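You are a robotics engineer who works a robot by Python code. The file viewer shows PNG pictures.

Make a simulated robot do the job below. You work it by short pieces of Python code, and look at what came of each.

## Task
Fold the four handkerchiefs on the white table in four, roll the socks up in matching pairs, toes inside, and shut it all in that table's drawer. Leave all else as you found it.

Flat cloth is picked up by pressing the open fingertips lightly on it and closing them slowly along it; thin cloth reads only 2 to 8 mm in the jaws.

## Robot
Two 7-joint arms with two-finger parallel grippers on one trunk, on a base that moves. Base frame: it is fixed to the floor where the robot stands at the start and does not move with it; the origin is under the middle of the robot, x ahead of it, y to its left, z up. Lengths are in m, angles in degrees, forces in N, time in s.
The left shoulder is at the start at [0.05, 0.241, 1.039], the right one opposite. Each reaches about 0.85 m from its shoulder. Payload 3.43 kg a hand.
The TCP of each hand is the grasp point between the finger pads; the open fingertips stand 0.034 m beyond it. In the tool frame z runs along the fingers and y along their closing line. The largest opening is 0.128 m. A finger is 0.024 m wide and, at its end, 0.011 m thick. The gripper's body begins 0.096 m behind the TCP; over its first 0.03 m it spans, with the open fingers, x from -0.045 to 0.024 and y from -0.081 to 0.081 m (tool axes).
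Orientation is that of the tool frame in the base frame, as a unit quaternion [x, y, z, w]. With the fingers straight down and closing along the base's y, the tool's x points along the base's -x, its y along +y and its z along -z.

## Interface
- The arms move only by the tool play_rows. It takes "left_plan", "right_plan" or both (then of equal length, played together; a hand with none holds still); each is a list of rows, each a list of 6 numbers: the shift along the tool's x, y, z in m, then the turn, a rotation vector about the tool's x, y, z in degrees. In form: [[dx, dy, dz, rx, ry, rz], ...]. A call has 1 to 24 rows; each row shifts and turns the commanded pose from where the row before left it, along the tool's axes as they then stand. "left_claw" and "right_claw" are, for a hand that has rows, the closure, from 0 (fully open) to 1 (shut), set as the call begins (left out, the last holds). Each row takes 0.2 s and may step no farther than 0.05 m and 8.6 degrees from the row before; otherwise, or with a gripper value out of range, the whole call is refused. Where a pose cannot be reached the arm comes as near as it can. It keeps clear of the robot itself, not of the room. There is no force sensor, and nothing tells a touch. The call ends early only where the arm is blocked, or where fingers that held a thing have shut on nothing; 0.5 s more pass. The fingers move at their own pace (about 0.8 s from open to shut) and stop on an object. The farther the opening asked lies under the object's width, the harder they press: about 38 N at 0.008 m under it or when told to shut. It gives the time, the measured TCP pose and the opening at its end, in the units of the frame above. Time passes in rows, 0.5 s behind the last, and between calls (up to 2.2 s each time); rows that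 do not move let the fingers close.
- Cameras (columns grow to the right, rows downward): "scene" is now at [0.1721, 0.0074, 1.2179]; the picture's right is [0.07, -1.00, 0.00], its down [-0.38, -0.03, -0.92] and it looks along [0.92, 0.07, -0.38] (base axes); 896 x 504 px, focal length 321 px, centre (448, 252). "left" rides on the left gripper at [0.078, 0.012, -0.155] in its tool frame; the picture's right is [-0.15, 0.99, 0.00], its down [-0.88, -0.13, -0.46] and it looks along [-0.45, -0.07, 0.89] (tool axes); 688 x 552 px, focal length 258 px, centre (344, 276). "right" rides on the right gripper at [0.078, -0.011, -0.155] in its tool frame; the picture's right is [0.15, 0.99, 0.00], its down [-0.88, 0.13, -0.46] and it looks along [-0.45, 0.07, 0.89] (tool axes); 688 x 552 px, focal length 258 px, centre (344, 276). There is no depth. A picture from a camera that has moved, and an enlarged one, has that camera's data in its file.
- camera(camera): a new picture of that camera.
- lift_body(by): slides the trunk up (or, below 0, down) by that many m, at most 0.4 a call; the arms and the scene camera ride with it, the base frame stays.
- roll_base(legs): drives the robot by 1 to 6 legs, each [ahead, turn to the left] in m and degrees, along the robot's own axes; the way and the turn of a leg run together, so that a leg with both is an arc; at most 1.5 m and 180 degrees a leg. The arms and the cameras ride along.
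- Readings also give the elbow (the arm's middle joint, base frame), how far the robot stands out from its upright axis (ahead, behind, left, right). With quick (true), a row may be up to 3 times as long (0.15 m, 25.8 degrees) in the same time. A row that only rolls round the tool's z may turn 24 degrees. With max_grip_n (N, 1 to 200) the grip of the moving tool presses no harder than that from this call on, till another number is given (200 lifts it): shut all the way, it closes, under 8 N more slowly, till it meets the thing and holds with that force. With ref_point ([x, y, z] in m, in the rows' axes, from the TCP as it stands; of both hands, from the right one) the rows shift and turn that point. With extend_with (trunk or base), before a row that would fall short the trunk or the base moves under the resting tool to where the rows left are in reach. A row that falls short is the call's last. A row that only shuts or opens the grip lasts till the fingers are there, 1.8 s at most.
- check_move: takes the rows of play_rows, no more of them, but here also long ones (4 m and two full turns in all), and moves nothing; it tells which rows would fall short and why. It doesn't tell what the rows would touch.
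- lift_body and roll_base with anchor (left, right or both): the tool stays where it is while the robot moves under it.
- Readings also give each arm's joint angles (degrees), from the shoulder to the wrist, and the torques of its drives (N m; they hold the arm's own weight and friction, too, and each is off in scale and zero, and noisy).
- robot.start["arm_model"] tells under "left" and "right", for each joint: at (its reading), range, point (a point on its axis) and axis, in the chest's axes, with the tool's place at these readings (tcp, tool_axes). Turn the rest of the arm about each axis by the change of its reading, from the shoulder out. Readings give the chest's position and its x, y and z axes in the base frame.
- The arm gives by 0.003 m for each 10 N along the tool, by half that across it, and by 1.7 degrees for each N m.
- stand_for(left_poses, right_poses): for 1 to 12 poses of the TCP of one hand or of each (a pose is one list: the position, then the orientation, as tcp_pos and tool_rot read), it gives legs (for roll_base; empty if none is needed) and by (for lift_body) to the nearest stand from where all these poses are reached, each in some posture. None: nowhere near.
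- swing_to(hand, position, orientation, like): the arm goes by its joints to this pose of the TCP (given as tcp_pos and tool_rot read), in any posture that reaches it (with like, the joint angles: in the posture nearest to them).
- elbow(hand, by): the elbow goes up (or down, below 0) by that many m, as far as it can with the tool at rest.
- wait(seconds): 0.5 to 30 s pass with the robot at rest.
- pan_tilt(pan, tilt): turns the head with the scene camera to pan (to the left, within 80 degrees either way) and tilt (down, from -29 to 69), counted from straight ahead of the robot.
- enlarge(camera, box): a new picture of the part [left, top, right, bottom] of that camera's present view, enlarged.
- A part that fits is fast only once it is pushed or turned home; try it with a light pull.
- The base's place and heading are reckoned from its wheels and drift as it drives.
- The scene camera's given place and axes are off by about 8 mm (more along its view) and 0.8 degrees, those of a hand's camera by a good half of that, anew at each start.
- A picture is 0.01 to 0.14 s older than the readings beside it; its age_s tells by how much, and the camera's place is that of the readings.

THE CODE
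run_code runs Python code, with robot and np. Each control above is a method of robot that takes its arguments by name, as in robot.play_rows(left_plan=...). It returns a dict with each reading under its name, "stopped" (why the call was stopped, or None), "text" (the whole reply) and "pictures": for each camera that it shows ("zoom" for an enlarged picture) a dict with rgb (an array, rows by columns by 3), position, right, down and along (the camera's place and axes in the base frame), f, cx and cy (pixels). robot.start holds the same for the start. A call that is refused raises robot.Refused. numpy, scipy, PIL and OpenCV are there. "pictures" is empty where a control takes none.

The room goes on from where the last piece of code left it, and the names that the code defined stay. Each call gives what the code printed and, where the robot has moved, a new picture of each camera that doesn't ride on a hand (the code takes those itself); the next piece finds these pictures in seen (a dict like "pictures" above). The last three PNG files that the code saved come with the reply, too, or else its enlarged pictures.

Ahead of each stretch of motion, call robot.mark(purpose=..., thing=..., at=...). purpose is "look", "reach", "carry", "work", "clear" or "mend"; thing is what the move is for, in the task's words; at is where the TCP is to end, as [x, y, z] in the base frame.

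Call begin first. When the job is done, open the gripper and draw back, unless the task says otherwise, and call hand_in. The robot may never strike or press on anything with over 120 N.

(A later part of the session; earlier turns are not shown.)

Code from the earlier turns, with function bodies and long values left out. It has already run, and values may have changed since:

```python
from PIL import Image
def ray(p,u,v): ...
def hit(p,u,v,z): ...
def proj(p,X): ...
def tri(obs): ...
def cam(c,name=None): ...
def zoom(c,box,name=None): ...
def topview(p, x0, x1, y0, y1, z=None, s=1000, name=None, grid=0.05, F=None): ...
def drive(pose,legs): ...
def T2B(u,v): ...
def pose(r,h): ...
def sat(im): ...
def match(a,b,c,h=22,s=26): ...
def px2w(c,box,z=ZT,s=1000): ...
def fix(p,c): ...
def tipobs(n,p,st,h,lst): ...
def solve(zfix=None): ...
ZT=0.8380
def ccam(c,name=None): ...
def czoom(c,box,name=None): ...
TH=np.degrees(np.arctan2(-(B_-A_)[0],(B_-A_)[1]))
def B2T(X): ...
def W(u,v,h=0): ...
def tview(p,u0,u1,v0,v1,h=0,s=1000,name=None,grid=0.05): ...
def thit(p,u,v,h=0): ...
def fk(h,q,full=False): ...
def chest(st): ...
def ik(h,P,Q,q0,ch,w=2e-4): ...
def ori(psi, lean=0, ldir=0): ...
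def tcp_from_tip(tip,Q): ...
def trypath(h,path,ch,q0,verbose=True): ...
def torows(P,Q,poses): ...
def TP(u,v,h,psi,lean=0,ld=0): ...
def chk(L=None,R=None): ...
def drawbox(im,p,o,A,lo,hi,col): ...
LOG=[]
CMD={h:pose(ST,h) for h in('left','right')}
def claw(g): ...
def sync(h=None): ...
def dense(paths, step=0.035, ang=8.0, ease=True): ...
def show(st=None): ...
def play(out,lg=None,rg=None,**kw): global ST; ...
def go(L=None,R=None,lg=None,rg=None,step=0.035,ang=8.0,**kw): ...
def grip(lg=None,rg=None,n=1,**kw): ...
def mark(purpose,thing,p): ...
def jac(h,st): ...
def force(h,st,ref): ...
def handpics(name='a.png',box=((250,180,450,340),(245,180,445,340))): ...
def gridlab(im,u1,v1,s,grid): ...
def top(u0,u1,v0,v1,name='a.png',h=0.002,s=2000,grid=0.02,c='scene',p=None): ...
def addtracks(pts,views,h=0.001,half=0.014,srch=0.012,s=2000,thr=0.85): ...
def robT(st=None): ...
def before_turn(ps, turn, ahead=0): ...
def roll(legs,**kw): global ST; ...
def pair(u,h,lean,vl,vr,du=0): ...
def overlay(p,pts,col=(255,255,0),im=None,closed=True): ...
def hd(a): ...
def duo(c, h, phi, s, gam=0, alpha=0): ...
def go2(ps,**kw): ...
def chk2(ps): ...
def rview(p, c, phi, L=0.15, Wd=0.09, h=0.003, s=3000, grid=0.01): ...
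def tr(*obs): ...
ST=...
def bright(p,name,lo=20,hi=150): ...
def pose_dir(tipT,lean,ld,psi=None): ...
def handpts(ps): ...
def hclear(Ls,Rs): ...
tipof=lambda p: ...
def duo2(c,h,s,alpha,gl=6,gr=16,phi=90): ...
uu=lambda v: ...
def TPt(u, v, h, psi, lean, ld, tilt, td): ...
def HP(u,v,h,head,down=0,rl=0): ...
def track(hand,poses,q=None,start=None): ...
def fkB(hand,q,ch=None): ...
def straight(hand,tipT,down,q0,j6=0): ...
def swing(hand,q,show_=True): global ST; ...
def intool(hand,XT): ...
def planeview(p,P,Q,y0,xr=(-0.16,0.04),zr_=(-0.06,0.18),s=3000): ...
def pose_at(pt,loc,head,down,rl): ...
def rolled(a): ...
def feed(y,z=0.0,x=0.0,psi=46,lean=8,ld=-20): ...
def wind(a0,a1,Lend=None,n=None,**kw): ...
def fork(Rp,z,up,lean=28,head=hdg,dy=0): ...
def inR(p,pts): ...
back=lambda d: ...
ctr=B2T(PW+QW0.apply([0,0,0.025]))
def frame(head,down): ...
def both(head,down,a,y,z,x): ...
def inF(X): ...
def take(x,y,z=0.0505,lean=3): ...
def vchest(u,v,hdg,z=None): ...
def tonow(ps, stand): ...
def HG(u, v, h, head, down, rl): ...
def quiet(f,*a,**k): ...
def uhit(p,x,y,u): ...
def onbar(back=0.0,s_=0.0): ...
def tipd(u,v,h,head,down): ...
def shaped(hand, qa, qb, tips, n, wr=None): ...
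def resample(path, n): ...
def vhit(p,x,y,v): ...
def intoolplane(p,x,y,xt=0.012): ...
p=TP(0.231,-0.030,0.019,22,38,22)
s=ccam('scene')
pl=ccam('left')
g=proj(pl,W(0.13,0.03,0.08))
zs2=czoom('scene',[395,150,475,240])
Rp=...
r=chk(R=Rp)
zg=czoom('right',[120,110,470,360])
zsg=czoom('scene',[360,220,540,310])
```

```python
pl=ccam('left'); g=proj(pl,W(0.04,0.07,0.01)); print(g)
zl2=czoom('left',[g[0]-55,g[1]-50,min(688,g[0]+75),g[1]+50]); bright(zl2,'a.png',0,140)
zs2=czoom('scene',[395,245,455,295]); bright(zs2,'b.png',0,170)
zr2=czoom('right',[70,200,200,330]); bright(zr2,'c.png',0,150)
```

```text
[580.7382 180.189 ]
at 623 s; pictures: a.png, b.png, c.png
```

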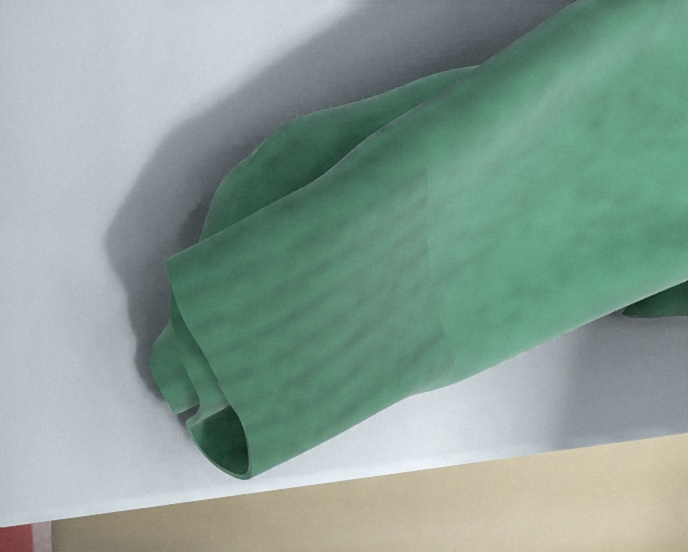

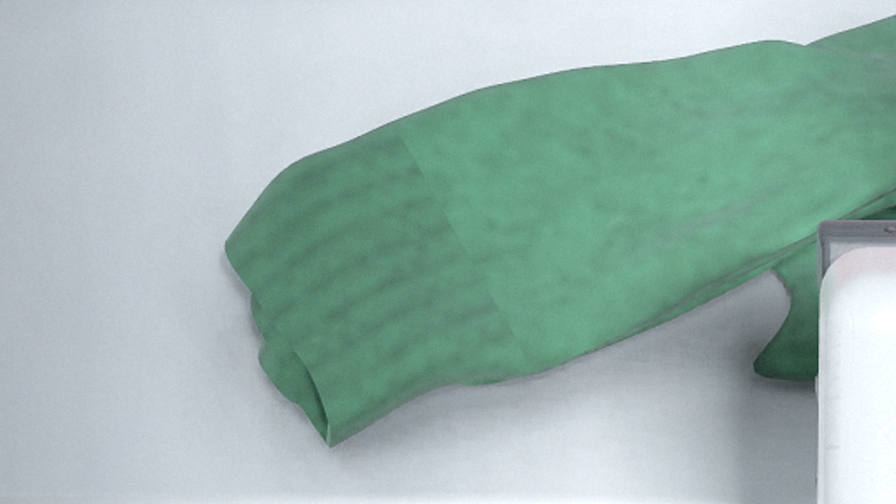

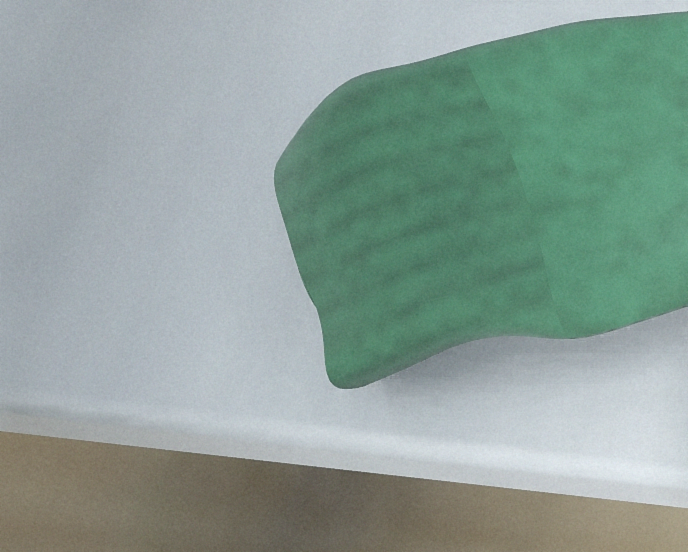

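```python
A1=tr((zl2,165,260),(zs2,225,247)); A2=tr((zl2,247,478),(zs2,331,446)); B1=tr((zl2,150,362),(zs2,259,353))
A3=tr((zl2,427,170),(zs2,402,125)); 
print(thit(zl2,452,372,0.012),thit(zs2,528,372,0.012), thit(zl2,215,190,0.005),thit(zl2,290,120,0.005),thit(zl2,470,67,0.005))
top(-0.02,0.16,-0.12,0.13,'a.png',h=0.012,s=3400)
```

```text
[0.0459 0.0973 0.0113] [[-8.0, 5.7], [5.2, -5.7]]
[0.0013 0.0742 0.0116] [[-6.5, 4.0], [4.7, -5.0]]
[0.0262 0.0906 0.0039] [[-1.6, 1.1], [1.1, -1.2]]
[0.0584 0.0658 0.0291] [[5.9, -3.8], [-2.8, 3.6]]
[0.018  0.0381 0.012 ] [0.0164 0.0411 0.012 ] [0.0576 0.0841 0.005 ] [0.0682 0.0724 0.005 ] [0.0728 0.0415 0.005 ]
at 623 s; pictures: a.png
```

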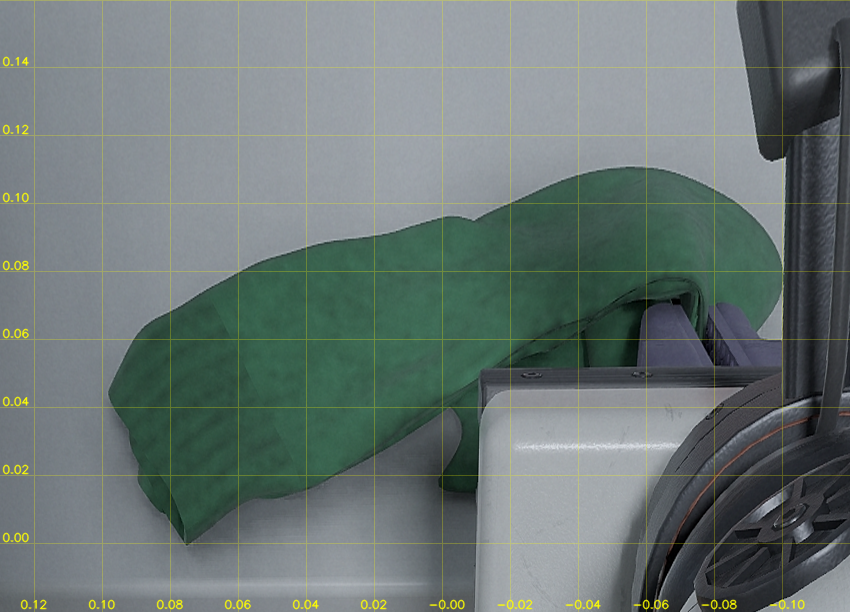

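```python
old=np.array([-0.2748,0.0342,-19.813]); new=robT()
def o2n(u,v):
    a=np.radians(new[2]-old[2]); d=np.array([u,v])-old[:2]; return new[:2]+np.array([np.cos(a)*d[0]-np.sin(a)*d[1],np.sin(a)*d[0]+np.cos(a)*d[1]])
print(new,o2n(0.31,0.12),o2n(0.33,0.02),ctr)
qr=np.array([95,22,-84,107,-112,42,-147.]); P,Q,pts=fkB('right',qr); zz=Q.apply([0,0,1]); print(tipof((P,Q)),np.degrees(np.arctan2(zz[1],zz[0]))-TH,np.degrees(np.arcsin(-zz[2])))
# the joint readings of the orange winding, for reference
for i,s_ in enumerate(LOG):
    if 470<s_['time_s']<513: print(i,s_['time_s'],np.round(s_['left_joint angles']).astype(int).tolist(),np.round(tipof(pose(s_,'left')),3),s_['left_finger_gap'],np.round(s_['right_joint angles']).astype(int).tolist(),np.round(tipof(pose(s_,'right')),3),s_['right_finger_gap'])
```

```text
[-0.4816  0.0166 -0.2131] [0.0405 0.2936] [0.0929 0.2061] [0.3238 0.0136 0.2737]
[0.0061 0.1818 0.2765] 63.587920437294585 30.246311059647123
187 472.0 [97, 34, -116, 78, -82, 68, 93] [0.331 0.062 0.006] 0.0501 [117, 33, -138, 129, -8, -21, 22] [ 0.149 -0.083  0.125] 0.012
188 474.4 [96, 30, -115, 73, -81, 69, 91] [0.342 0.043 0.006] 0.0084 [117, 33, -138, 129, -8, -21, 22] [ 0.15  -0.083  0.125] 0.012
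189 479.4 [151, 46, -108, 105, -90, 92, 150] [0.311 0.121 0.461] 0.0056 [117, 33, -138, 129, -8, -21, 22] [ 0.15  -0.083  0.125] 0.012
190 483.6 [151, 46, -108, 105, -90, 92, 151] [0.311 0.121 0.461] 0.0056 [95, 22, -84, 107, -112, 42, -147] [0.247 0.022 0.278] 0.012
191 485.8 [151, 46, -108, 105, -90, 92, 151] [0.311 0.121 0.461] 0.0056 [94, -6, -88, 92, -143, 68, -105] [0.31 0.08 0.25] 0.0703
192 489.2 [151, 46, -108, 105, -90, 92, 151] [0.311 0.121 0.46 ] 0.0056 [94, -6, -88, 92, -144, 68, -105] [0.31  0.08  0.249] 0.0039
193 492.2 [135, 52, -108, 107, -65, 95, 118] [0.216 0.118 0.284] 0.0053 [61, 17, -71, 89, -165, -1, -130] [0.33  0.02  0.275] 0.0039
194 494.8 [134, 50, -108, 106, -66, 94, 118] [0.221 0.109 0.281] 0.0053 [68, 19, -81, 89, -92, -7, -61] [0.33  0.02  0.275] 0.0039
195 497.0 [131, 45, -108, 99, -67, 92, 116] [0.247 0.087 0.277] 0.0053 [70, 19, -83, 89, -89, -9, 58] [0.33  0.02  0.275] 0.0039
196 501.2 [128, 40, -108, 91, -68, 90, 114] [0.273 0.059 0.271] 0.0053 [71, 19, -84, 89, -90, -9, 164] [0.33  0.02  0.274] 0.0036
197 504.9 [125, 37, -107, 86, -69, 91, 100] [0.295 0.052 0.27 ] 0.0053 [78, 18, -93, 98, -26, -28, 148] [0.331 0.019 0.269] 0.0036
198 508.3 [128, 26, -104, 61, -67, 103, 87] [0.327 0.048 0.361] 0.0162 [78, 18, -92, 98, -27, -28, 148] [0.332 0.019 0.274] 0.0039
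199 510.0 [122, 21, -106, 52, -67, 105, 84] [0.335 0.039 0.32 ] 0.0854 [78, 18, -92, 98, -26, -28, 148] [0.332 0.018 0.274] 0.0039
200 512.3 [117, 22, -109, 57, -68, 97, 86] [0.347 0.027 0.252] 0.0664 [78, 18, -92, 98, -26, -28, 148] [0.332 0.018 0.274] 0.0039
at 623 s; pictures: none, as the robot has not moved
```

```python
Rp=[TP(0.018,-0.072,0.048,3,50,3),TP(-0.005,-0.08,0.085,15,50,15),TP(0.0,-0.09,0.17,35,52,35)]
cc=np.array([0.036,0.071])
Lp=[TP(0.025,0.27,0.095,5,3,0),TP(0.03,0.17,0.075,15,2,0),TP(cc[0],cc[1]+0.002,0.045,25,0,0)]
r=chk(L=Lp,R=Rp); print(min(hclear(Lp,Rp)))
o=[CMD['left']]; 
assert 'fall short' not in r['text']
mark('mend','green socks',TP(*cc,0.003,25))
grip(rg=0.02,n=1,max_grip_n=200)
go(L=Lp,R=Rp,step=[0.022,0.035,0.035],lg=0.052)
show()
zl2=czoom('left',[250,150,520,370]); bright(zl2,'a.png',0,150)
top(-0.02,0.16,-0.12,0.13,'b.png',h=0.008,s=3400,p=zl2)
```

```text
every row is in reach
0.077
left tip [0.0363 0.0734 0.0444] gap 0.0526 err mm [ 0.2  0.3 -0.6] q [103, 12, -117, 76, -71, 71, 83] tq [14.87, 0.77, 5.14, -1.8]
right tip [ 0.0003 -0.0894  0.1681] gap 0.0196 err mm [ 0.3  0.5 -1.9] q [117, 59, -123, 137, -137, 40, 68] tq [9.81, -2.75, 5.73, -1.15]
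t 626.5 stopped None chest z 1.187
at 627 s; pictures: scene, a.png, b.png
```

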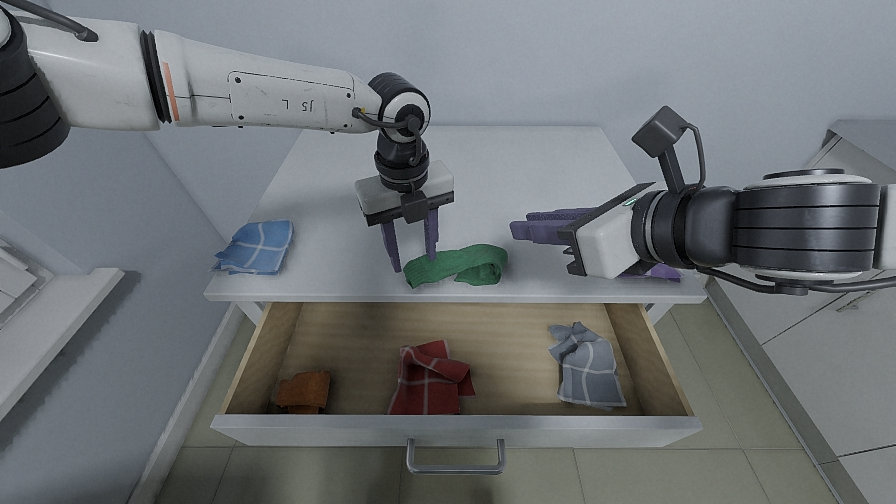

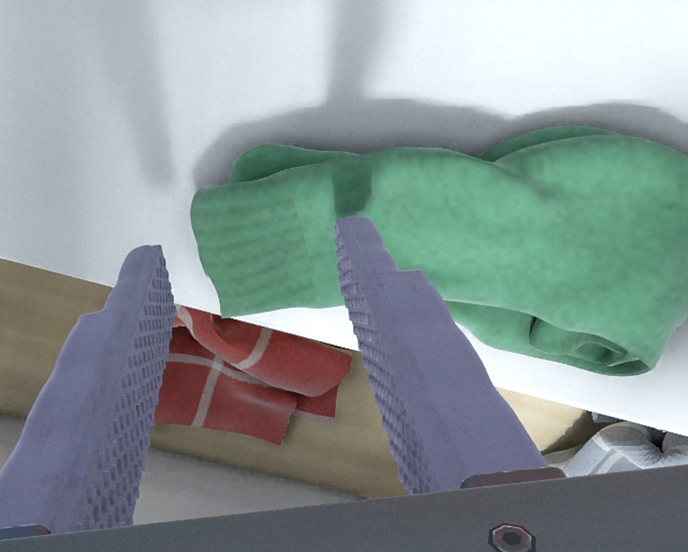

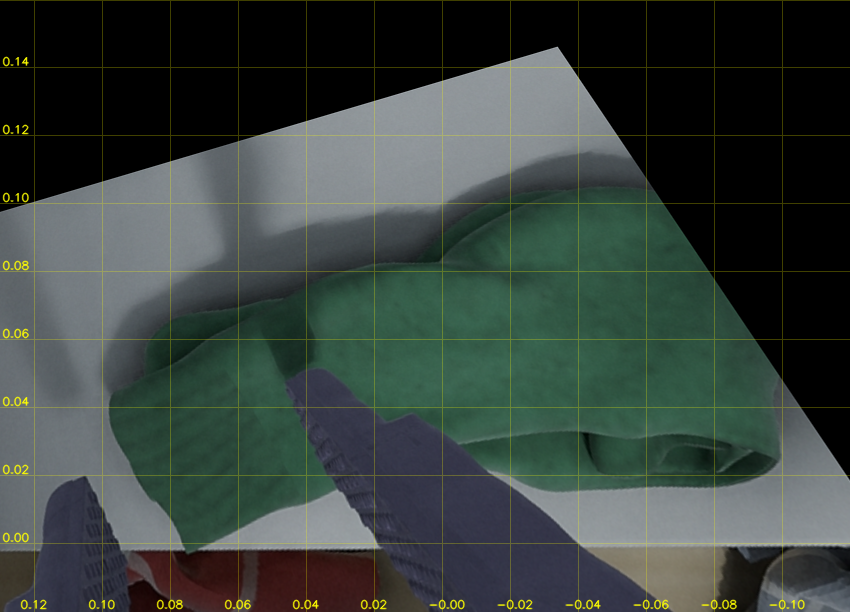

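```python
p=TP(cc[0],cc[1],0.0035,25)
go(L=[TP(cc[0],cc[1],0.015,25),p],step=[0.015,0.006])
show()
p2=TP(cc[0]+0.003,cc[1]-0.006,0.0035,25)
play({'left':resample([p,p2],10)+[p2]*2},lg=0.0,max_grip_n=22)
show()
zl2=czoom('left',[270,160,470,330]); bright(zl2,'a.png',0,130)
zs2=czoom('scene',[385,235,475,300]); bright(zs2,'b.png',0,150)
```

```text
left tip [0.0368 0.0715 0.0069] gap 0.0524 err mm [0.6 0.6 3.4] q [99, 11, -118, 74, -74, 67, 83] tq [11.05, -0.14, 3.64, -1.94]
right tip [-0.0005 -0.0893  0.1686] gap 0.0196 err mm [-0.5  0.6 -1.4] q [117, 59, -123, 137, -137, 40, 68] tq [9.54, -2.53, 5.46, -1.17]
t 627.6 stopped None chest z 1.1872
left tip [0.0395 0.0665 0.007 ] gap 0.0062 err mm [0.2 1.4 3.5] q [98, 10, -118, 73, -73, 68, 83] tq [11.02, -0.99, 3.46, -1.3]
right tip [-0.0004 -0.0894  0.1685] gap 0.0196 err mm [-0.4  0.5 -1.5] q [117, 59, -123, 137, -137, 40, 68] tq [10.18, -2.47, 5.25, -0.83]
t 632.4 stopped None chest z 1.187
at 632 s; pictures: scene, a.png, b.png
```

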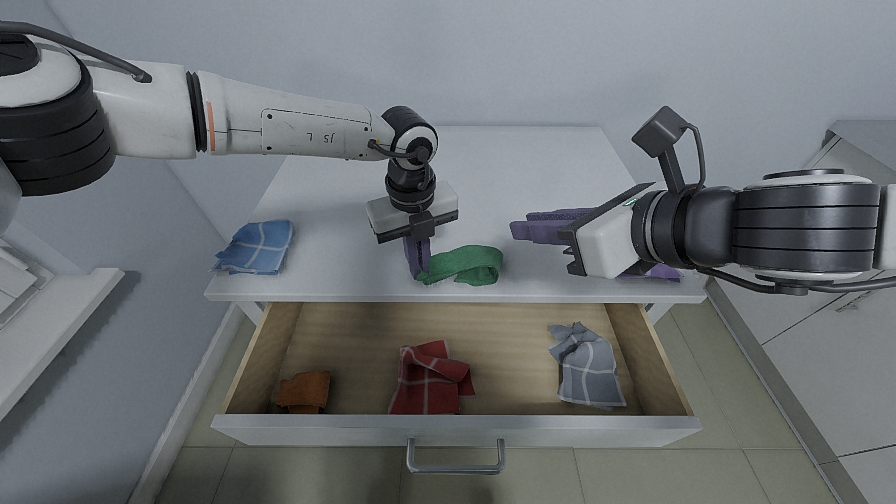

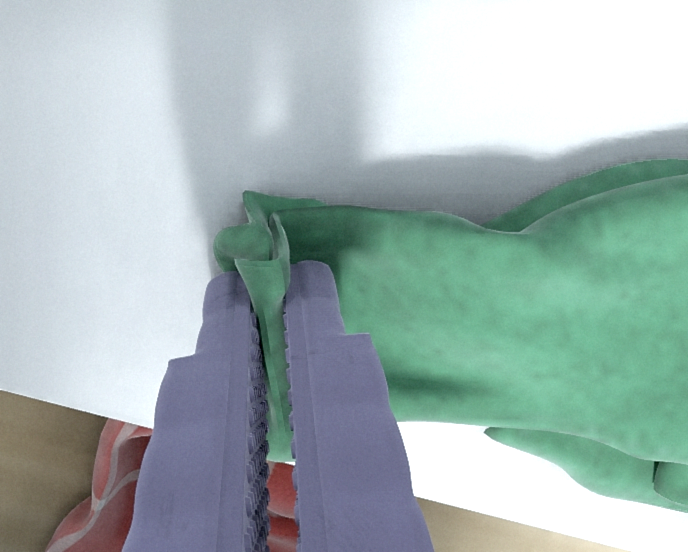

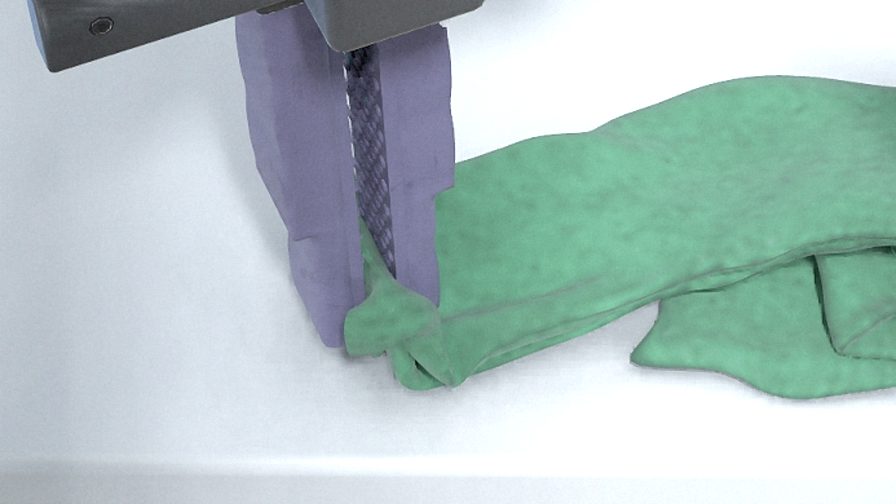

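```python
hang=TP(0.0405,0.2936,0.46,99.6,48,19.6)
Lp=[TP(0.042,0.064,0.03,25),TP(0.05,0.075,0.13,32,6,10),TP(0.052,0.12,0.25,52,18,15),TP(0.047,0.21,0.37,76,34,18),hang]
r=chk(L=Lp); print(min(hclear(Lp,[CMD['right']]*5))); assert 'fall short' not in r['text']
mark('mend','green socks',hang)
go(L=Lp[:2],step=[0.012,0.028])
show()
zs2=czoom('scene',[370,170,530,300]); bright(zs2,'b.png',0,150)
pr=ccam('right'); g=proj(pr,W(0.05,0.06,0.07)); print(g); zr2=czoom('right',[max(0,g[0]-110),g[1]-120,max(0,g[0]-110)+260,g[1]+120]); bright(zr2,'a.png',0,150)
```

```text
every row is in reach
0.072
left tip [0.0502 0.0758 0.1301] gap 0.0062 err mm [0.2 0.7 0.1] q [112, 14, -114, 79, -71, 76, 92] tq [14.02, 0.34, 5.11, -2.18]
right tip [ 0.0003 -0.0895  0.168 ] gap 0.0196 err mm [ 0.3  0.5 -1.9] q [117, 59, -123, 137, -137, 40, 68] tq [10.08, -3.09, 5.24, -1.06]
t 634.2 stopped None chest z 1.187
[270.4336 197.8642]
at 634 s; pictures: scene, b.png, a.png
```

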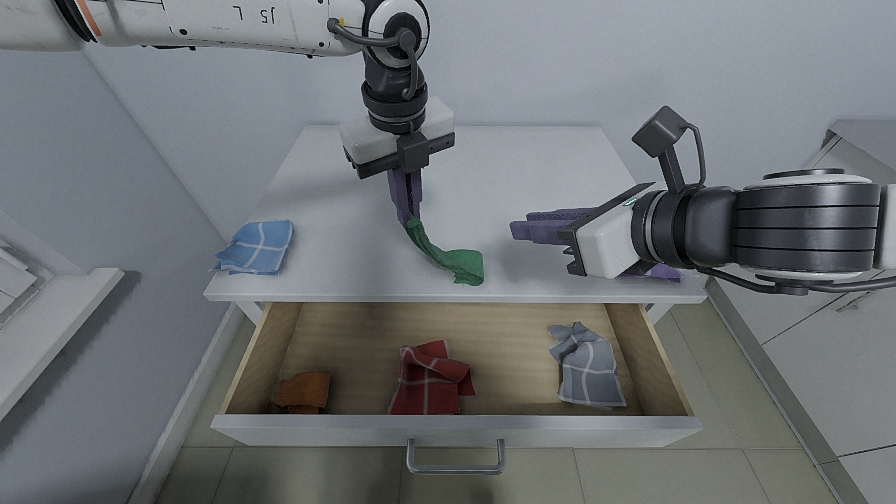

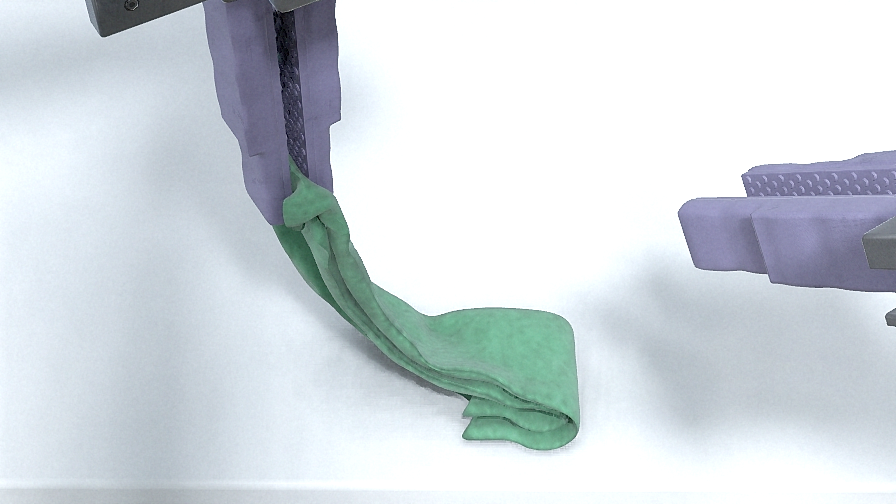

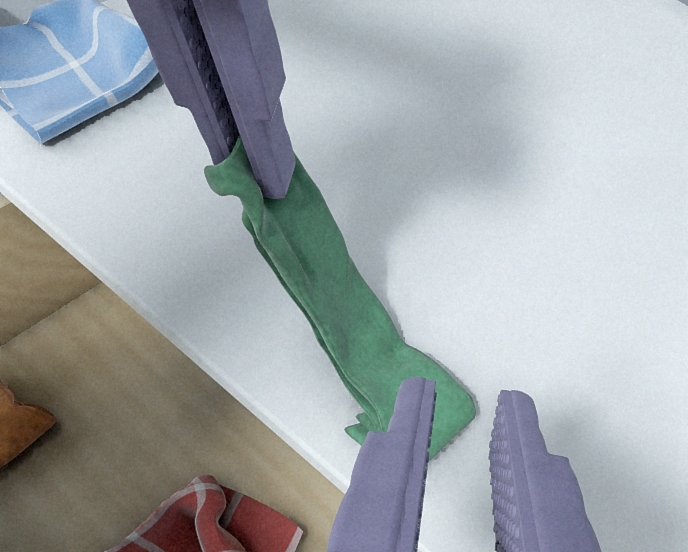

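```python
go(L=Lp[2:],step=0.035)
qa=np.array(ST['right_joint angles'])
ok=True
for t_ in np.linspace(0,1,11):
    q=qa+(qr-qa)*t_; P,Q,pts=fkB('right',q); hp=np.array([B2T(x) for x in handpts((P,Q))])
    dl=np.linalg.norm(handpts((P,Q))[:,None]-handpts(CMD['left'])[None],axis=2).min()
    ds=np.linalg.norm(hp[:,:2]-[0.045,0.28],axis=1).min()
    print(round(t_,1),np.round(tipof((P,Q)),3),'minh',hp[:,2].min().round(3),round(dl,3),round(ds,3)); ok&=hp[:,2].min()>0.07 and dl>0.06 and ds>0.06
if ok:
    mark('mend','green socks',fkB('right',qr)[0]); swing('right',qr)
    zr2=czoom('right',[180,90,520,360]); bright(zr2,'a.png',0,150)
    s=ccam('scene'); g=proj(s,W(0.045,0.28,0.30)); zs2=czoom('scene',[g[0]-130,max(0,g[1]-90),g[0]+130,g[1]+90]); bright(zs2,'b.png',0,150)
```

```text
0.0 [-0.    -0.089  0.168] minh 0.168 0.344 0.372
0.1 [ 0.011 -0.07   0.175] minh 0.175 0.311 0.352
0.2 [ 0.02  -0.048  0.183] minh 0.183 0.294 0.329
0.3 [ 0.027 -0.024  0.191] minh 0.191 0.269 0.304
0.4 [0.032 0.003 0.201] minh 0.201 0.255 0.277
0.5 [0.034 0.032 0.211] minh 0.211 0.248 0.249
0.6 [0.033 0.061 0.222] minh 0.222 0.217 0.219
0.7 [0.029 0.092 0.234] minh 0.234 0.198 0.189
0.8 [0.024 0.122 0.247] minh 0.247 0.159 0.159
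0.9 [0.016 0.153 0.261] minh 0.26 0.135 0.131
1.0 [0.006 0.182 0.276] minh 0.273 0.128 0.106
left tip [0.0406 0.2942 0.4595] gap 0.0059 err mm [ 0.1  0.5 -0.5] q [152, 44, -112, 104, -89, 90, 151] tq [8.51, -4.57, 4.14, -4.19]
right tip [0.0065 0.1822 0.2759] gap 0.0196 err mm [0. 0. 0.] q [95, 22, -84, 107, -112, 42, -147] tq [14.24, -0.41, 7.26, -0.93]
t 642.8 stopped None chest z 1.1879
at 643 s; pictures: scene, a.png, b.png
```

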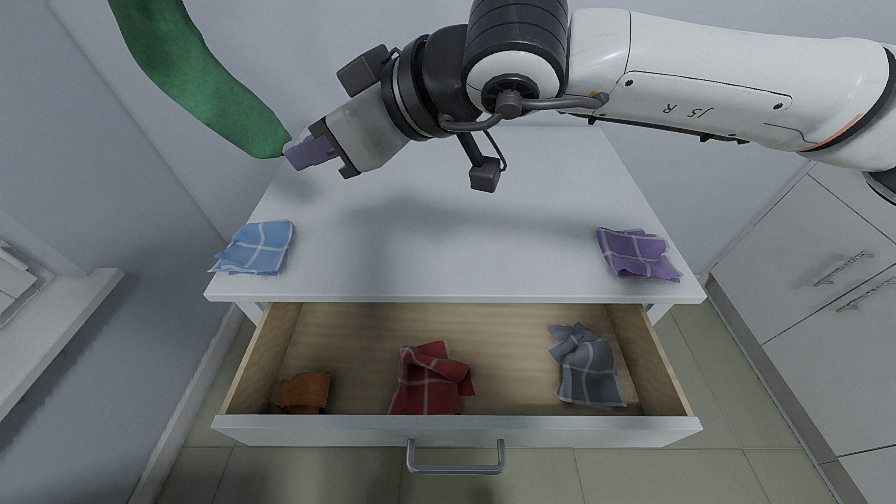

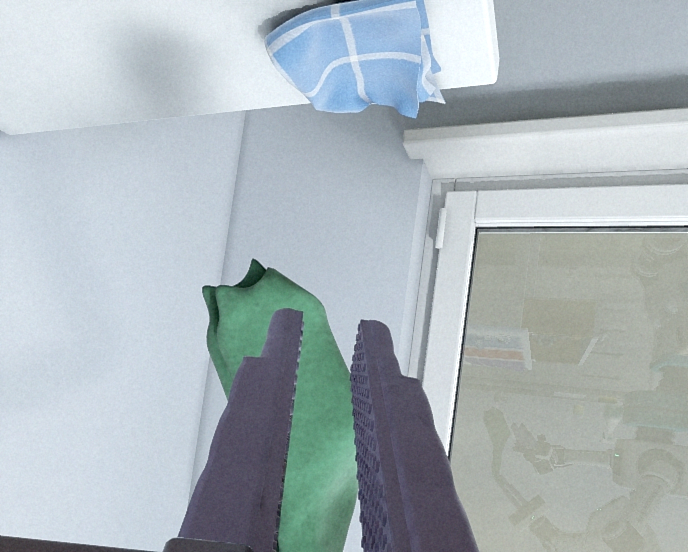

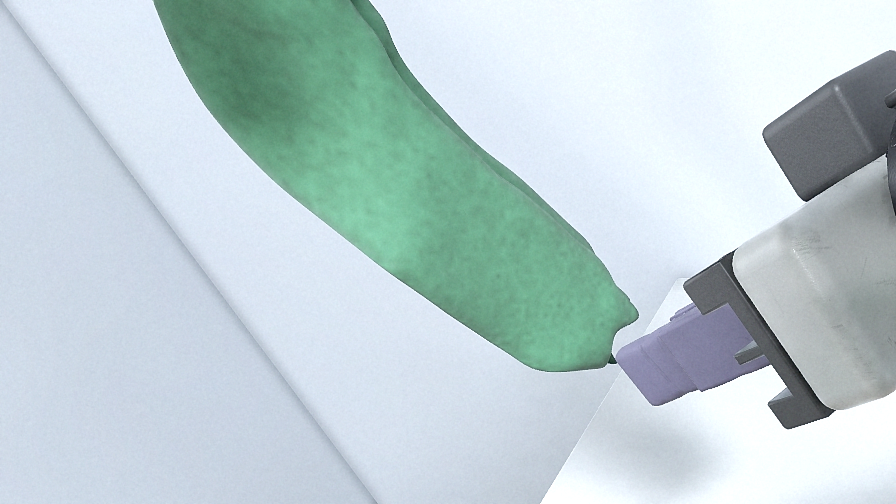

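```python
zr2=czoom('right',[260,200,390,310]); bright(zr2,'a.png',0,130)
zs2=czoom('scene',[200,90,320,175]); bright(zs2,'b.png',0,150)
pl=ccam('left'); bright(pl,'c.png',0,170)
```

```text
at 643 s; pictures: a.png, b.png, c.png
```

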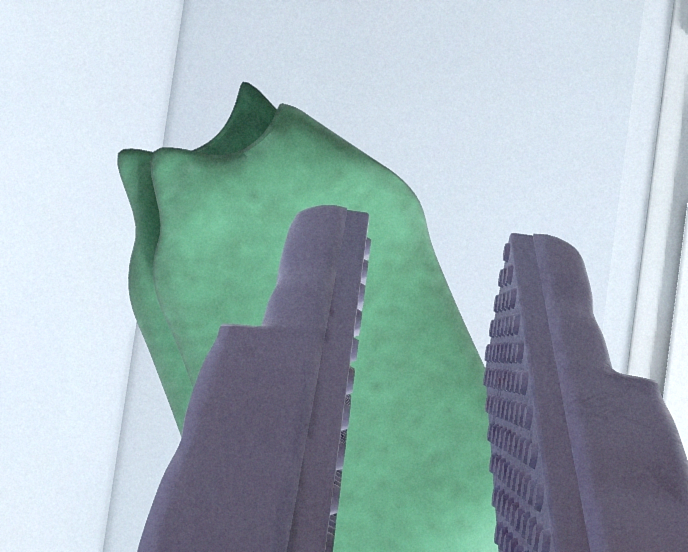

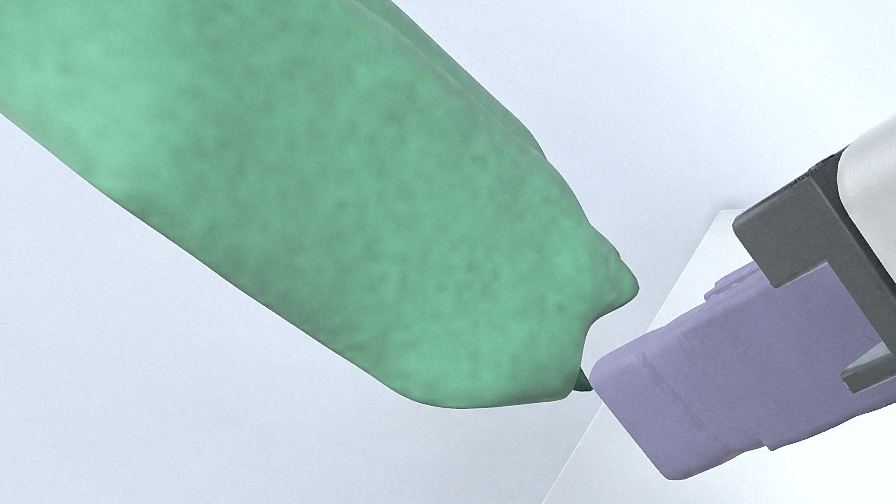

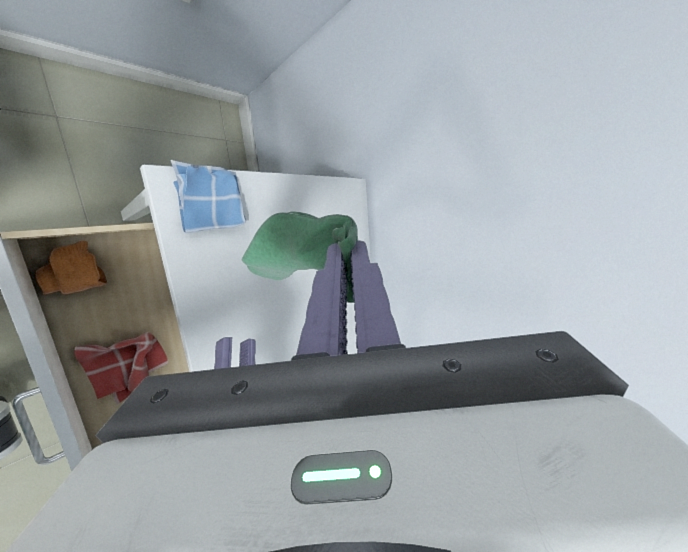

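```python
Sa=tr((zr2,160,150),(zs2,637,291)); Sb=tr((zr2,284,104),(zs2,568,398)); Sc=tr((zr2,245,82),(zs2,592,388)); Sd=tr((zr2,412,188),(zs2,415,403))
zl2=czoom('left',[225,190,375,310]); bright(zl2,'c.png',0,150)
for X in(Sa,Sb,Sc,Sd): print(np.round(proj(zl2,W(*X))))
d=Sb-Sa; print('width dir',np.degrees(np.arctan2(d[1],d[0])),np.degrees(np.arcsin(-d[2]/np.linalg.norm(d))),np.linalg.norm(d))
P,Q=pose(LOG[192],'right'); zz=Q.apply([0,0,1]); print('orange clamp',np.degrees(np.arctan2(zz[1],zz[0]))-TH+19.6,np.degrees(np.arcsin(-zz[2])))
```

```text
[0.0997 0.2397 0.2407] [[0.1, -0.1], [0.0, -0.1]]
[0.0789 0.2553 0.2246] [[1.0, -1.1], [-0.0, -1.4]]
[0.0902 0.2551 0.22  ] [[0.0, -0.0], [0.0, -0.0]]
[0.0537 0.2757 0.2384] [[-0.5, 0.6], [0.0, 0.8]]
[251. 410.]
[167. 374.]
[190. 367.]
[104. 330.]
width dir 143.1677288720808 31.69900327950781 0.03054660100937356
orange clamp 33.55884715511569 29.062699140222694
at 643 s; pictures: c.png
```

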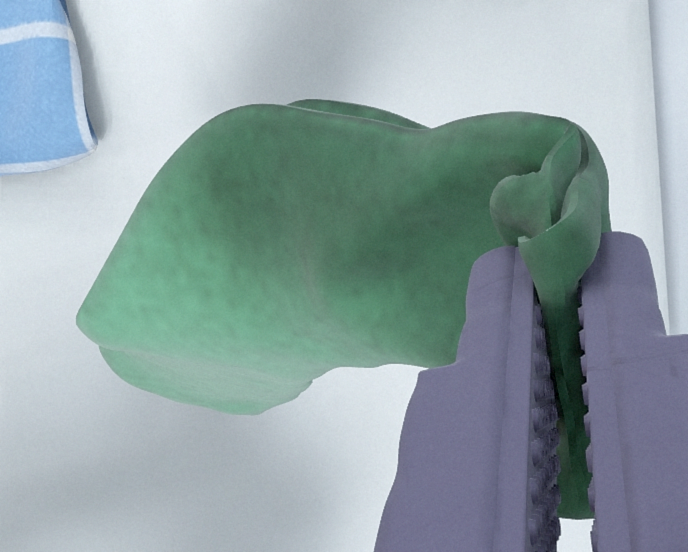

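```python
s=ccam('scene'); print('left wall base',thit(s,160,470,-ZT),thit(s,215,365,-ZT),'sill corner',thit(s,123,270,0.05))
Mt=(Sa+Sb)/2; off=Mt[:2]-np.array([0.0406,0.2942]); print(off)
def hangat(dl,toe):
    a=np.radians(dl); o=np.array([np.cos(a)*off[0]-np.sin(a)*off[1],np.sin(a)*off[0]+np.cos(a)*off[1]])
    t=np.array(toe)-o; return TP(t[0],t[1],0.46,99.6+dl,48,19.6+dl)
toe=(0.04,0.25)
Lp=[hangat(-32,(0.068,0.249)),hangat(-65,toe)]
q,e=track('left',Lp); print(q,e,tipof(Lp[-1]),np.round(B2T(fkB('left',q)[2][3]),2))
r=chk(L=Lp); print(min(hclear(Lp,[CMD['right']]*2)))
cl=pose_at((*toe,Mt[2]),[0.024,0,0.023],78,32,180); print(tipof(cl),track('right',[cl]))
```

```text
left wall base [-0.1669  0.992  -0.838 ] [ 0.1978  0.9826 -0.838 ] sill corner [0.007  0.5642 0.05  ]
[ 0.0487 -0.0467]
[136.  62. -99.  78. -55.  80.  59.] 0.0 [0.0618 0.3139 0.46  ] [-0.32  0.52  0.46]
every row is in reach
0.138
[0.0446 0.2716 0.2472] (array([  99.,    5.,  -95.,   82.,  -90.,   28., -171.]), np.float64(0.0238))
at 643 s; pictures: scene
```

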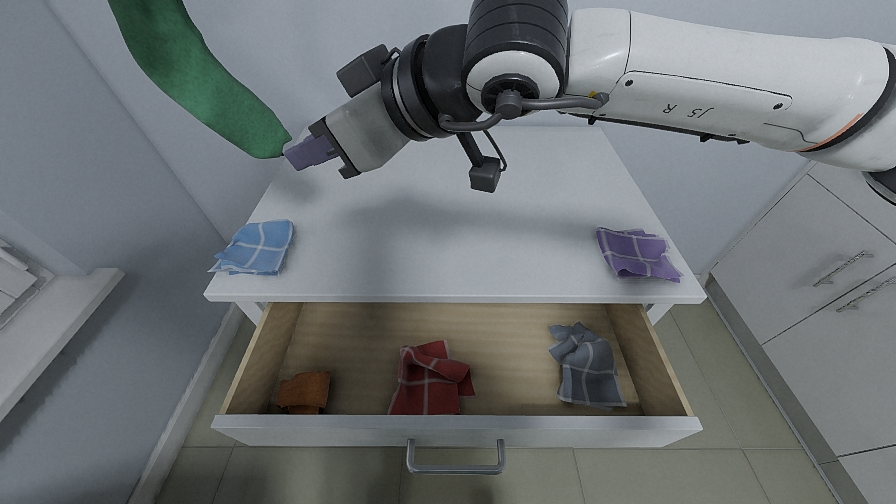

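```python
toe=(0.05,0.25)
Lp=[hangat(-40,(0.072,0.249)),hangat(-80,toe)]
q,e=track('left',Lp); print(q,e,tipof(Lp[-1]),np.round(B2T(fkB('left',q)[2][3]),2))
r=chk(L=Lp); print(min(hclear(Lp,[CMD['right']]*2)))
cl=pose_at((*toe,Mt[2]),[0.024,0,0.023],63,32,180); print(tipof(cl),track('right',[cl]))
assert 'fall short' not in r['text']
mark('mend','green socks',Lp[-1])
go(L=Lp,R=[CMD['right']]*2,rg=0.06,ang=7)
show()
zr2=czoom('right',[260,190,420,320]); bright(zr2,'a.png',0,130)
zs2=czoom('scene',[190,90,330,195]); bright(zs2,'b.png',0,150)
```

```text
[127.  51. -95.  56. -46.  90.  37.] 0.0 [0.0876 0.3061 0.46  ] [-0.26  0.49  0.48]
every row is in reach
0.139
[0.06   0.2696 0.2472] (array([  93.,    3.,  -86.,   82., -109.,   39., -155.]), np.float64(0.0))
left tip [0.0879 0.3066 0.4592] gap 0.0056 err mm [ 0.3  0.5 -0.8] q [127, 51, -96, 56, -46, 90, 37] tq [11.92, -5.35, 4.53, -0.72]
right tip [0.0063 0.1823 0.2769] gap 0.0596 err mm [-0.2  0.1  1. ] q [95, 22, -84, 107, -112, 42, -147] tq [13.85, 0.41, 6.81, -0.63]
t 645.7 stopped None chest z 1.1878
at 647 s; pictures: scene, a.png, b.png
```

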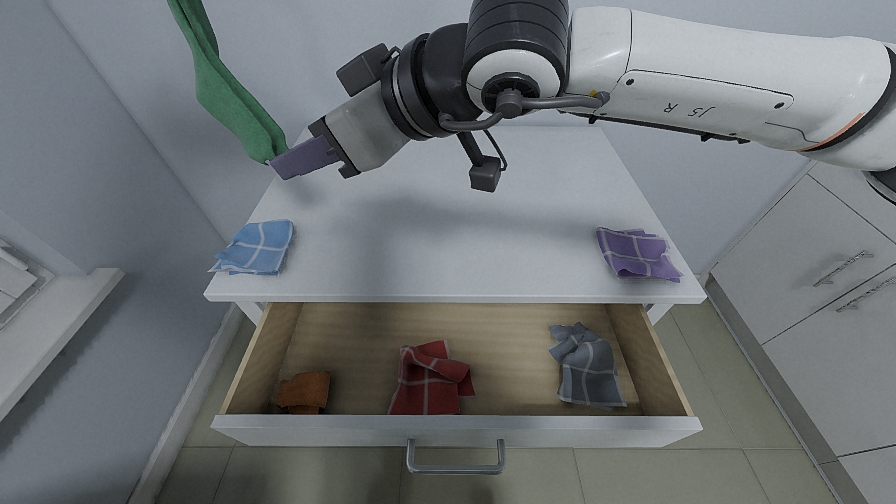

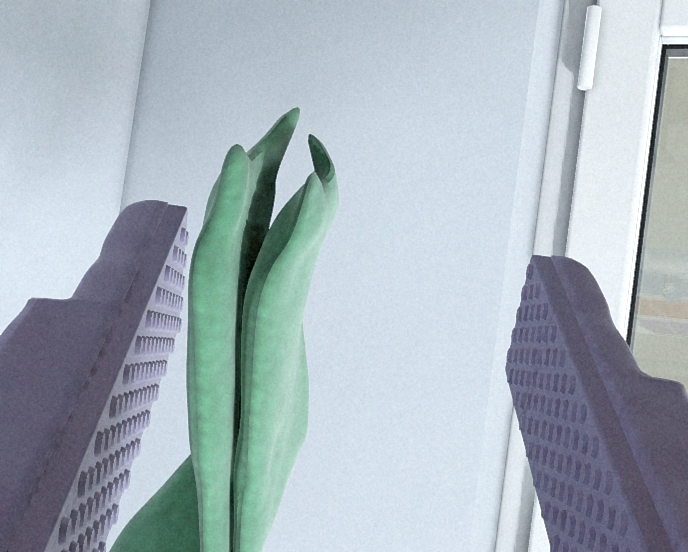

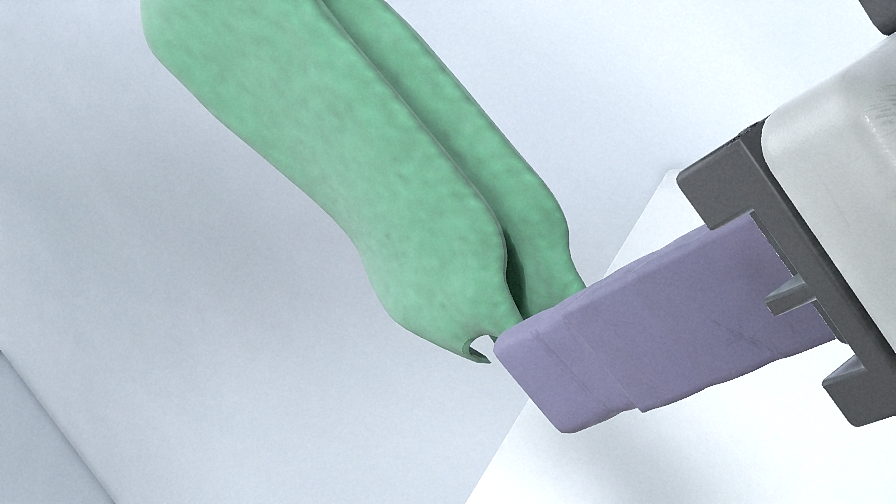

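```python
X=tr((zr2,312,135),(zs2,490,361))
def rotpt(X,dl=-80):
    a=np.radians(dl); d=X[:2]-np.array([0.0406,0.2942]); t=tipof(pose(ST,'left'))
    return np.array([t[0]+np.cos(a)*d[0]-np.sin(a)*d[1],t[1]+np.sin(a)*d[0]+np.cos(a)*d[1],X[2]])
for Y in(Sa,Sb,Sc,Sd):
    y=rotpt(Y); print(np.round(y,4),np.round(proj(zr2,W(*y))),np.round(proj(zs2,W(*y))))
for (x,y),hh in[((314,175),0.2407),((236,146),0.236),((297,108),0.22),((312,135),0.2246)]:
    pass
def rayat(p,x,y,dist):
    o=np.array(p['position']); d=np.array(p['along'])+np.array(p['right'])*(x-p['cx'])/p['f']+np.array(p['down'])*(y-p['cy'])/p['f']; return B2T(o+d/np.linalg.norm(d)*dist)
da=np.linalg.norm(W(*rotpt(Sa))-zr2['position']); db=np.linalg.norm(W(*X)-zr2['position'])
E=[rayat(zr2,314,175,da),rayat(zr2,236,146,da),rayat(zr2,312,135,db),rayat(zr2,297,108,db)]
print(np.round(E,4))
```

```text
[0.0585 0.2643 0.2238] [[-0.8, 1.0], [0.1, 1.2]]
[0.0445 0.2389 0.2407] [311. 175.] [537. 339.]
[0.0562 0.2621 0.2246] [315. 137.] [493. 364.]
[0.0581 0.251  0.22  ] [294. 107.] [540. 375.]
[0.072  0.2905 0.2384] [299. 209.] [396. 291.]
[[0.0439 0.2392 0.2407]
 [0.0609 0.2292 0.2368]
 [0.0583 0.2643 0.2235]
 [0.062  0.2605 0.2173]]
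at 647 s; pictures: none, as the robot has not moved
```

```python
mid=(0.0545,0.2455,0.2305)
cl=pose_at(mid,[0.025,0,0.023],65,31,180); axc=cl[1].apply([0,0,1])
Rp=[(cl[0]-axc*0.07,cl[1]),cl]
r=chk(R=Rp); print(min(hclear([CMD['left']]*2,Rp))); assert 'fall short' not in r['text']
mark('mend','green socks',cl)
go(R=Rp,step=0.02)
zr2=czoom('right',[260,190,420,320]); a=bright(zr2,None,0,130)
play({'right':[cl]*12},rg=0.0,max_grip_n=25)
show()
zr3=czoom('right',[260,190,420,320]); Image.fromarray(np.hstack([a,bright(zr3,None,0,130)])).save('a.png')
zs2=czoom('scene',[190,60,350,190]); bright(zs2,'b.png',0,150)
```

```text
every row is in reach
0.173
left tip [0.0878 0.3068 0.4593] gap 0.0056 err mm [ 0.3  0.8 -0.7] q [127, 51, -95, 55, -46, 90, 36] tq [11.6, -6.07, 4.55, -0.79]
right tip [0.0632 0.2655 0.2465] gap 0.0039 err mm [-0.9 -0.2  0.3] q [92, 5, -86, 81, -106, 37, -160] tq [15.52, -0.48, 6.99, -0.51]
t 653.4 stopped None chest z 1.1878
at 653 s; pictures: scene, a.png, b.png
```

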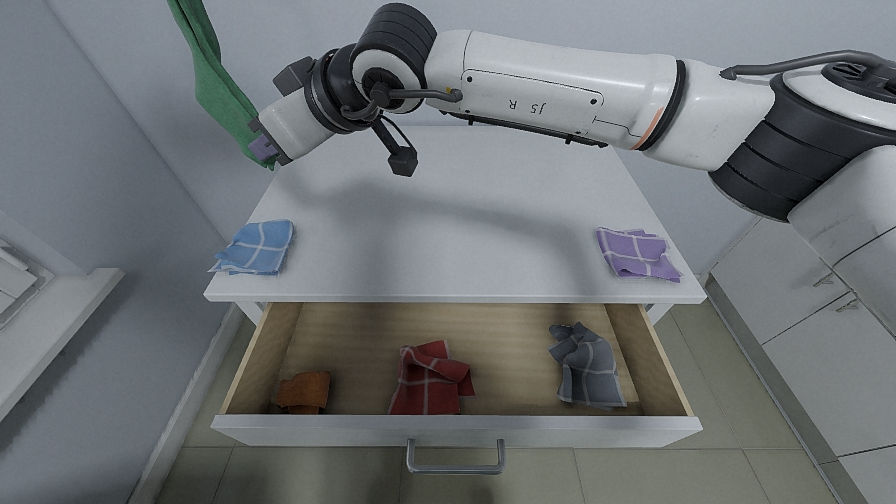

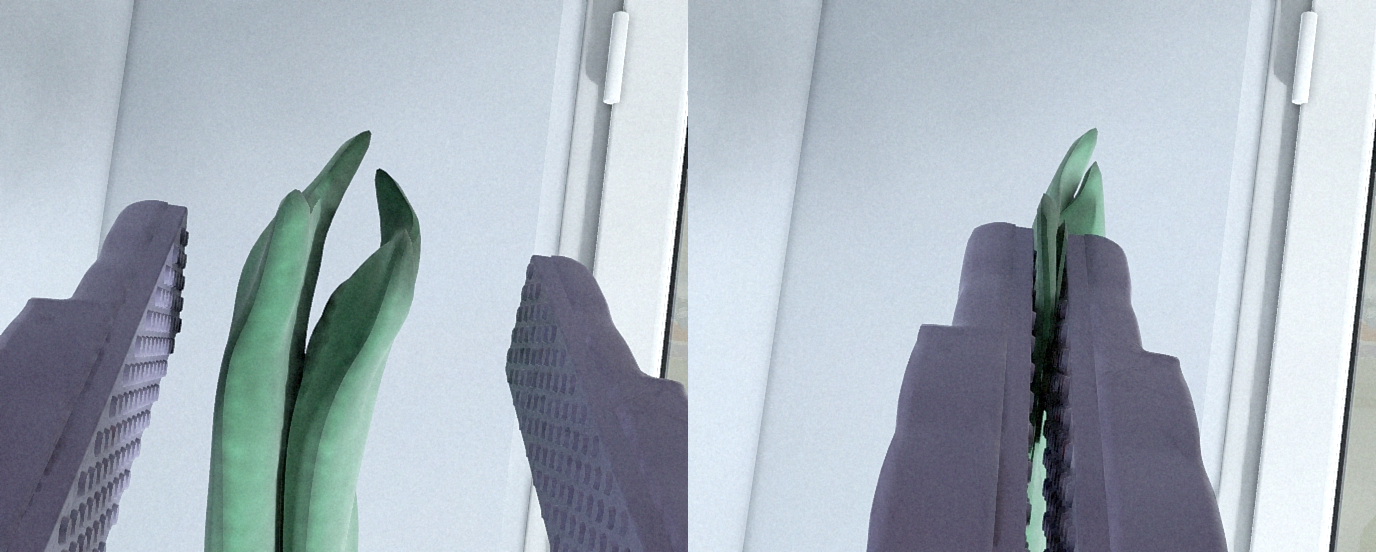

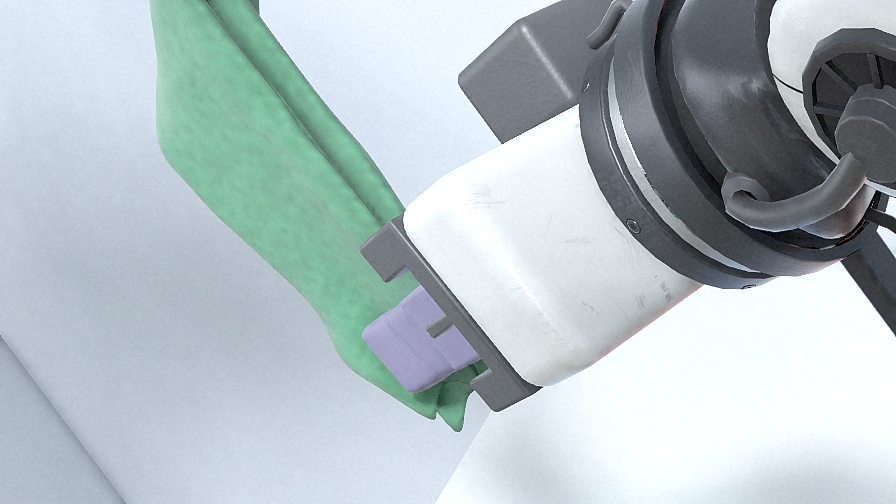

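```python
HW=65.6
PW,QW0=HP(0.0929,0.2061,0.275,HW,-8,183)
def feed(y,z=0.0,x=0.0,psi=HW,lean=8,ld=0):
    t=B2T(PW+QW0.apply([x,y,z])); return TP(*t,psi,lean,ld)
# what the orange run used, in the winder's frame
Po,Qo=HP(0.33,0.02,0.275,46,-8,183)
for i in range(193,198): print(i,np.round(Qo.inv().apply(W(*tipof(pose(LOG[i],'left')))-Po),4))
Rp=[HP(0.078,0.235,0.262,65.3,12,190),rolled(25)]
Lp=[TP(0.0,0.30,0.40,42,30,-40),feed(0.15,0.026)]
r=chk(L=Lp,R=Rp); print(min(hclear(Lp,Rp)))
o=dense({'left':[CMD['left']]+Lp,'right':[CMD['right']]+Rp},0.03,7)
for a,b in zip(o['left'],o['right']):
    print(np.round(b[1].inv().apply(W(*tipof(a))-b[0]),3),round(float(np.linalg.norm(W(*tipof(a))-b[0]-b[1].apply([0,0,.023]))),3))
r=chk(R=[x for x in o['right'][1::2]]+[o['right'][-1]]+[rolled(a) for a in range(55,361,30)]+[rolled(360)])
```

```text
193 [-0.0023  0.1504  0.0272]
194 [-0.0003  0.1402  0.0232]
195 [0.0027 0.1062 0.0254]
196 [0.0061 0.0678 0.0226]
197 [0.0075 0.0471 0.0315]
every row is in reach
0.12
[-0.195  0.034 -0.017] 0.202
[-0.177  0.068  0.001] 0.191
[-0.153  0.097  0.016] 0.181
[-0.126  0.118  0.029] 0.173
[-0.094  0.135  0.039] 0.165
[-0.056  0.146  0.044] 0.158
[-0.016  0.151  0.044] 0.153
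[0.025 0.147 0.038] 0.15
[0.063 0.136 0.026] 0.15
every row is in reach
at 653 s; pictures: scene
```

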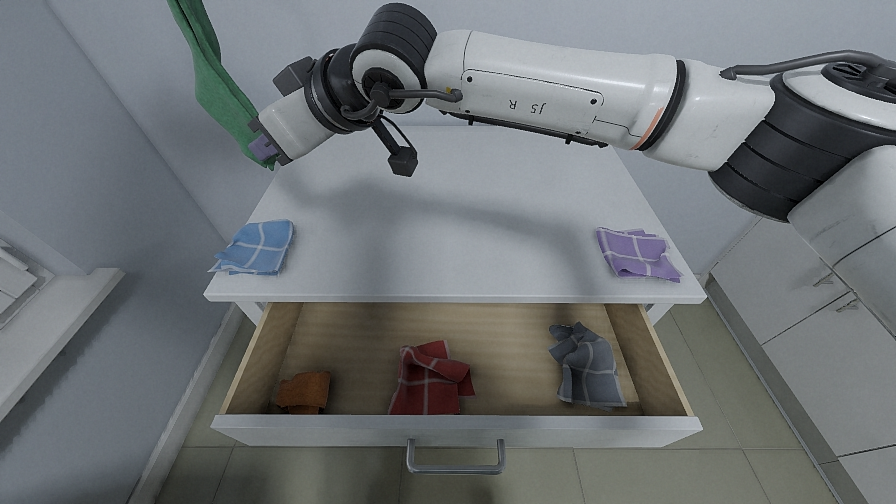

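```python
mark('work','green socks',PW)
play(o)
wind(25,135,feed(0.140,0.022))
show()
s=ccam('scene'); g=proj(s,W(0.04,0.22,0.27)); zs2=czoom('scene',[g[0]-120,g[1]-75,g[0]+120,g[1]+75]); bright(zs2,'b.png',0,150)
zr2=czoom('right',[200,130,500,380]); bright(zr2,'a.png',0,130)
```

```text
left tip [-0.0398  0.2527  0.2802] gap 0.0053 err mm [ 0.   0.6 -0.4] q [137, 48, -114, 104, -64, 91, 117] tq [10.01, -3.18, 4.78, -2.76]
right tip [0.0924 0.2056 0.2755] gap 0.0039 err mm [-0.7 -0.4  0.4] q [72, 19, -87, 87, -92, -12, -56] tq [15.82, -1.19, 7.3, 0.55]
t 658.3 stopped None chest z 1.1878
at 658 s; pictures: scene, b.png, a.png
```

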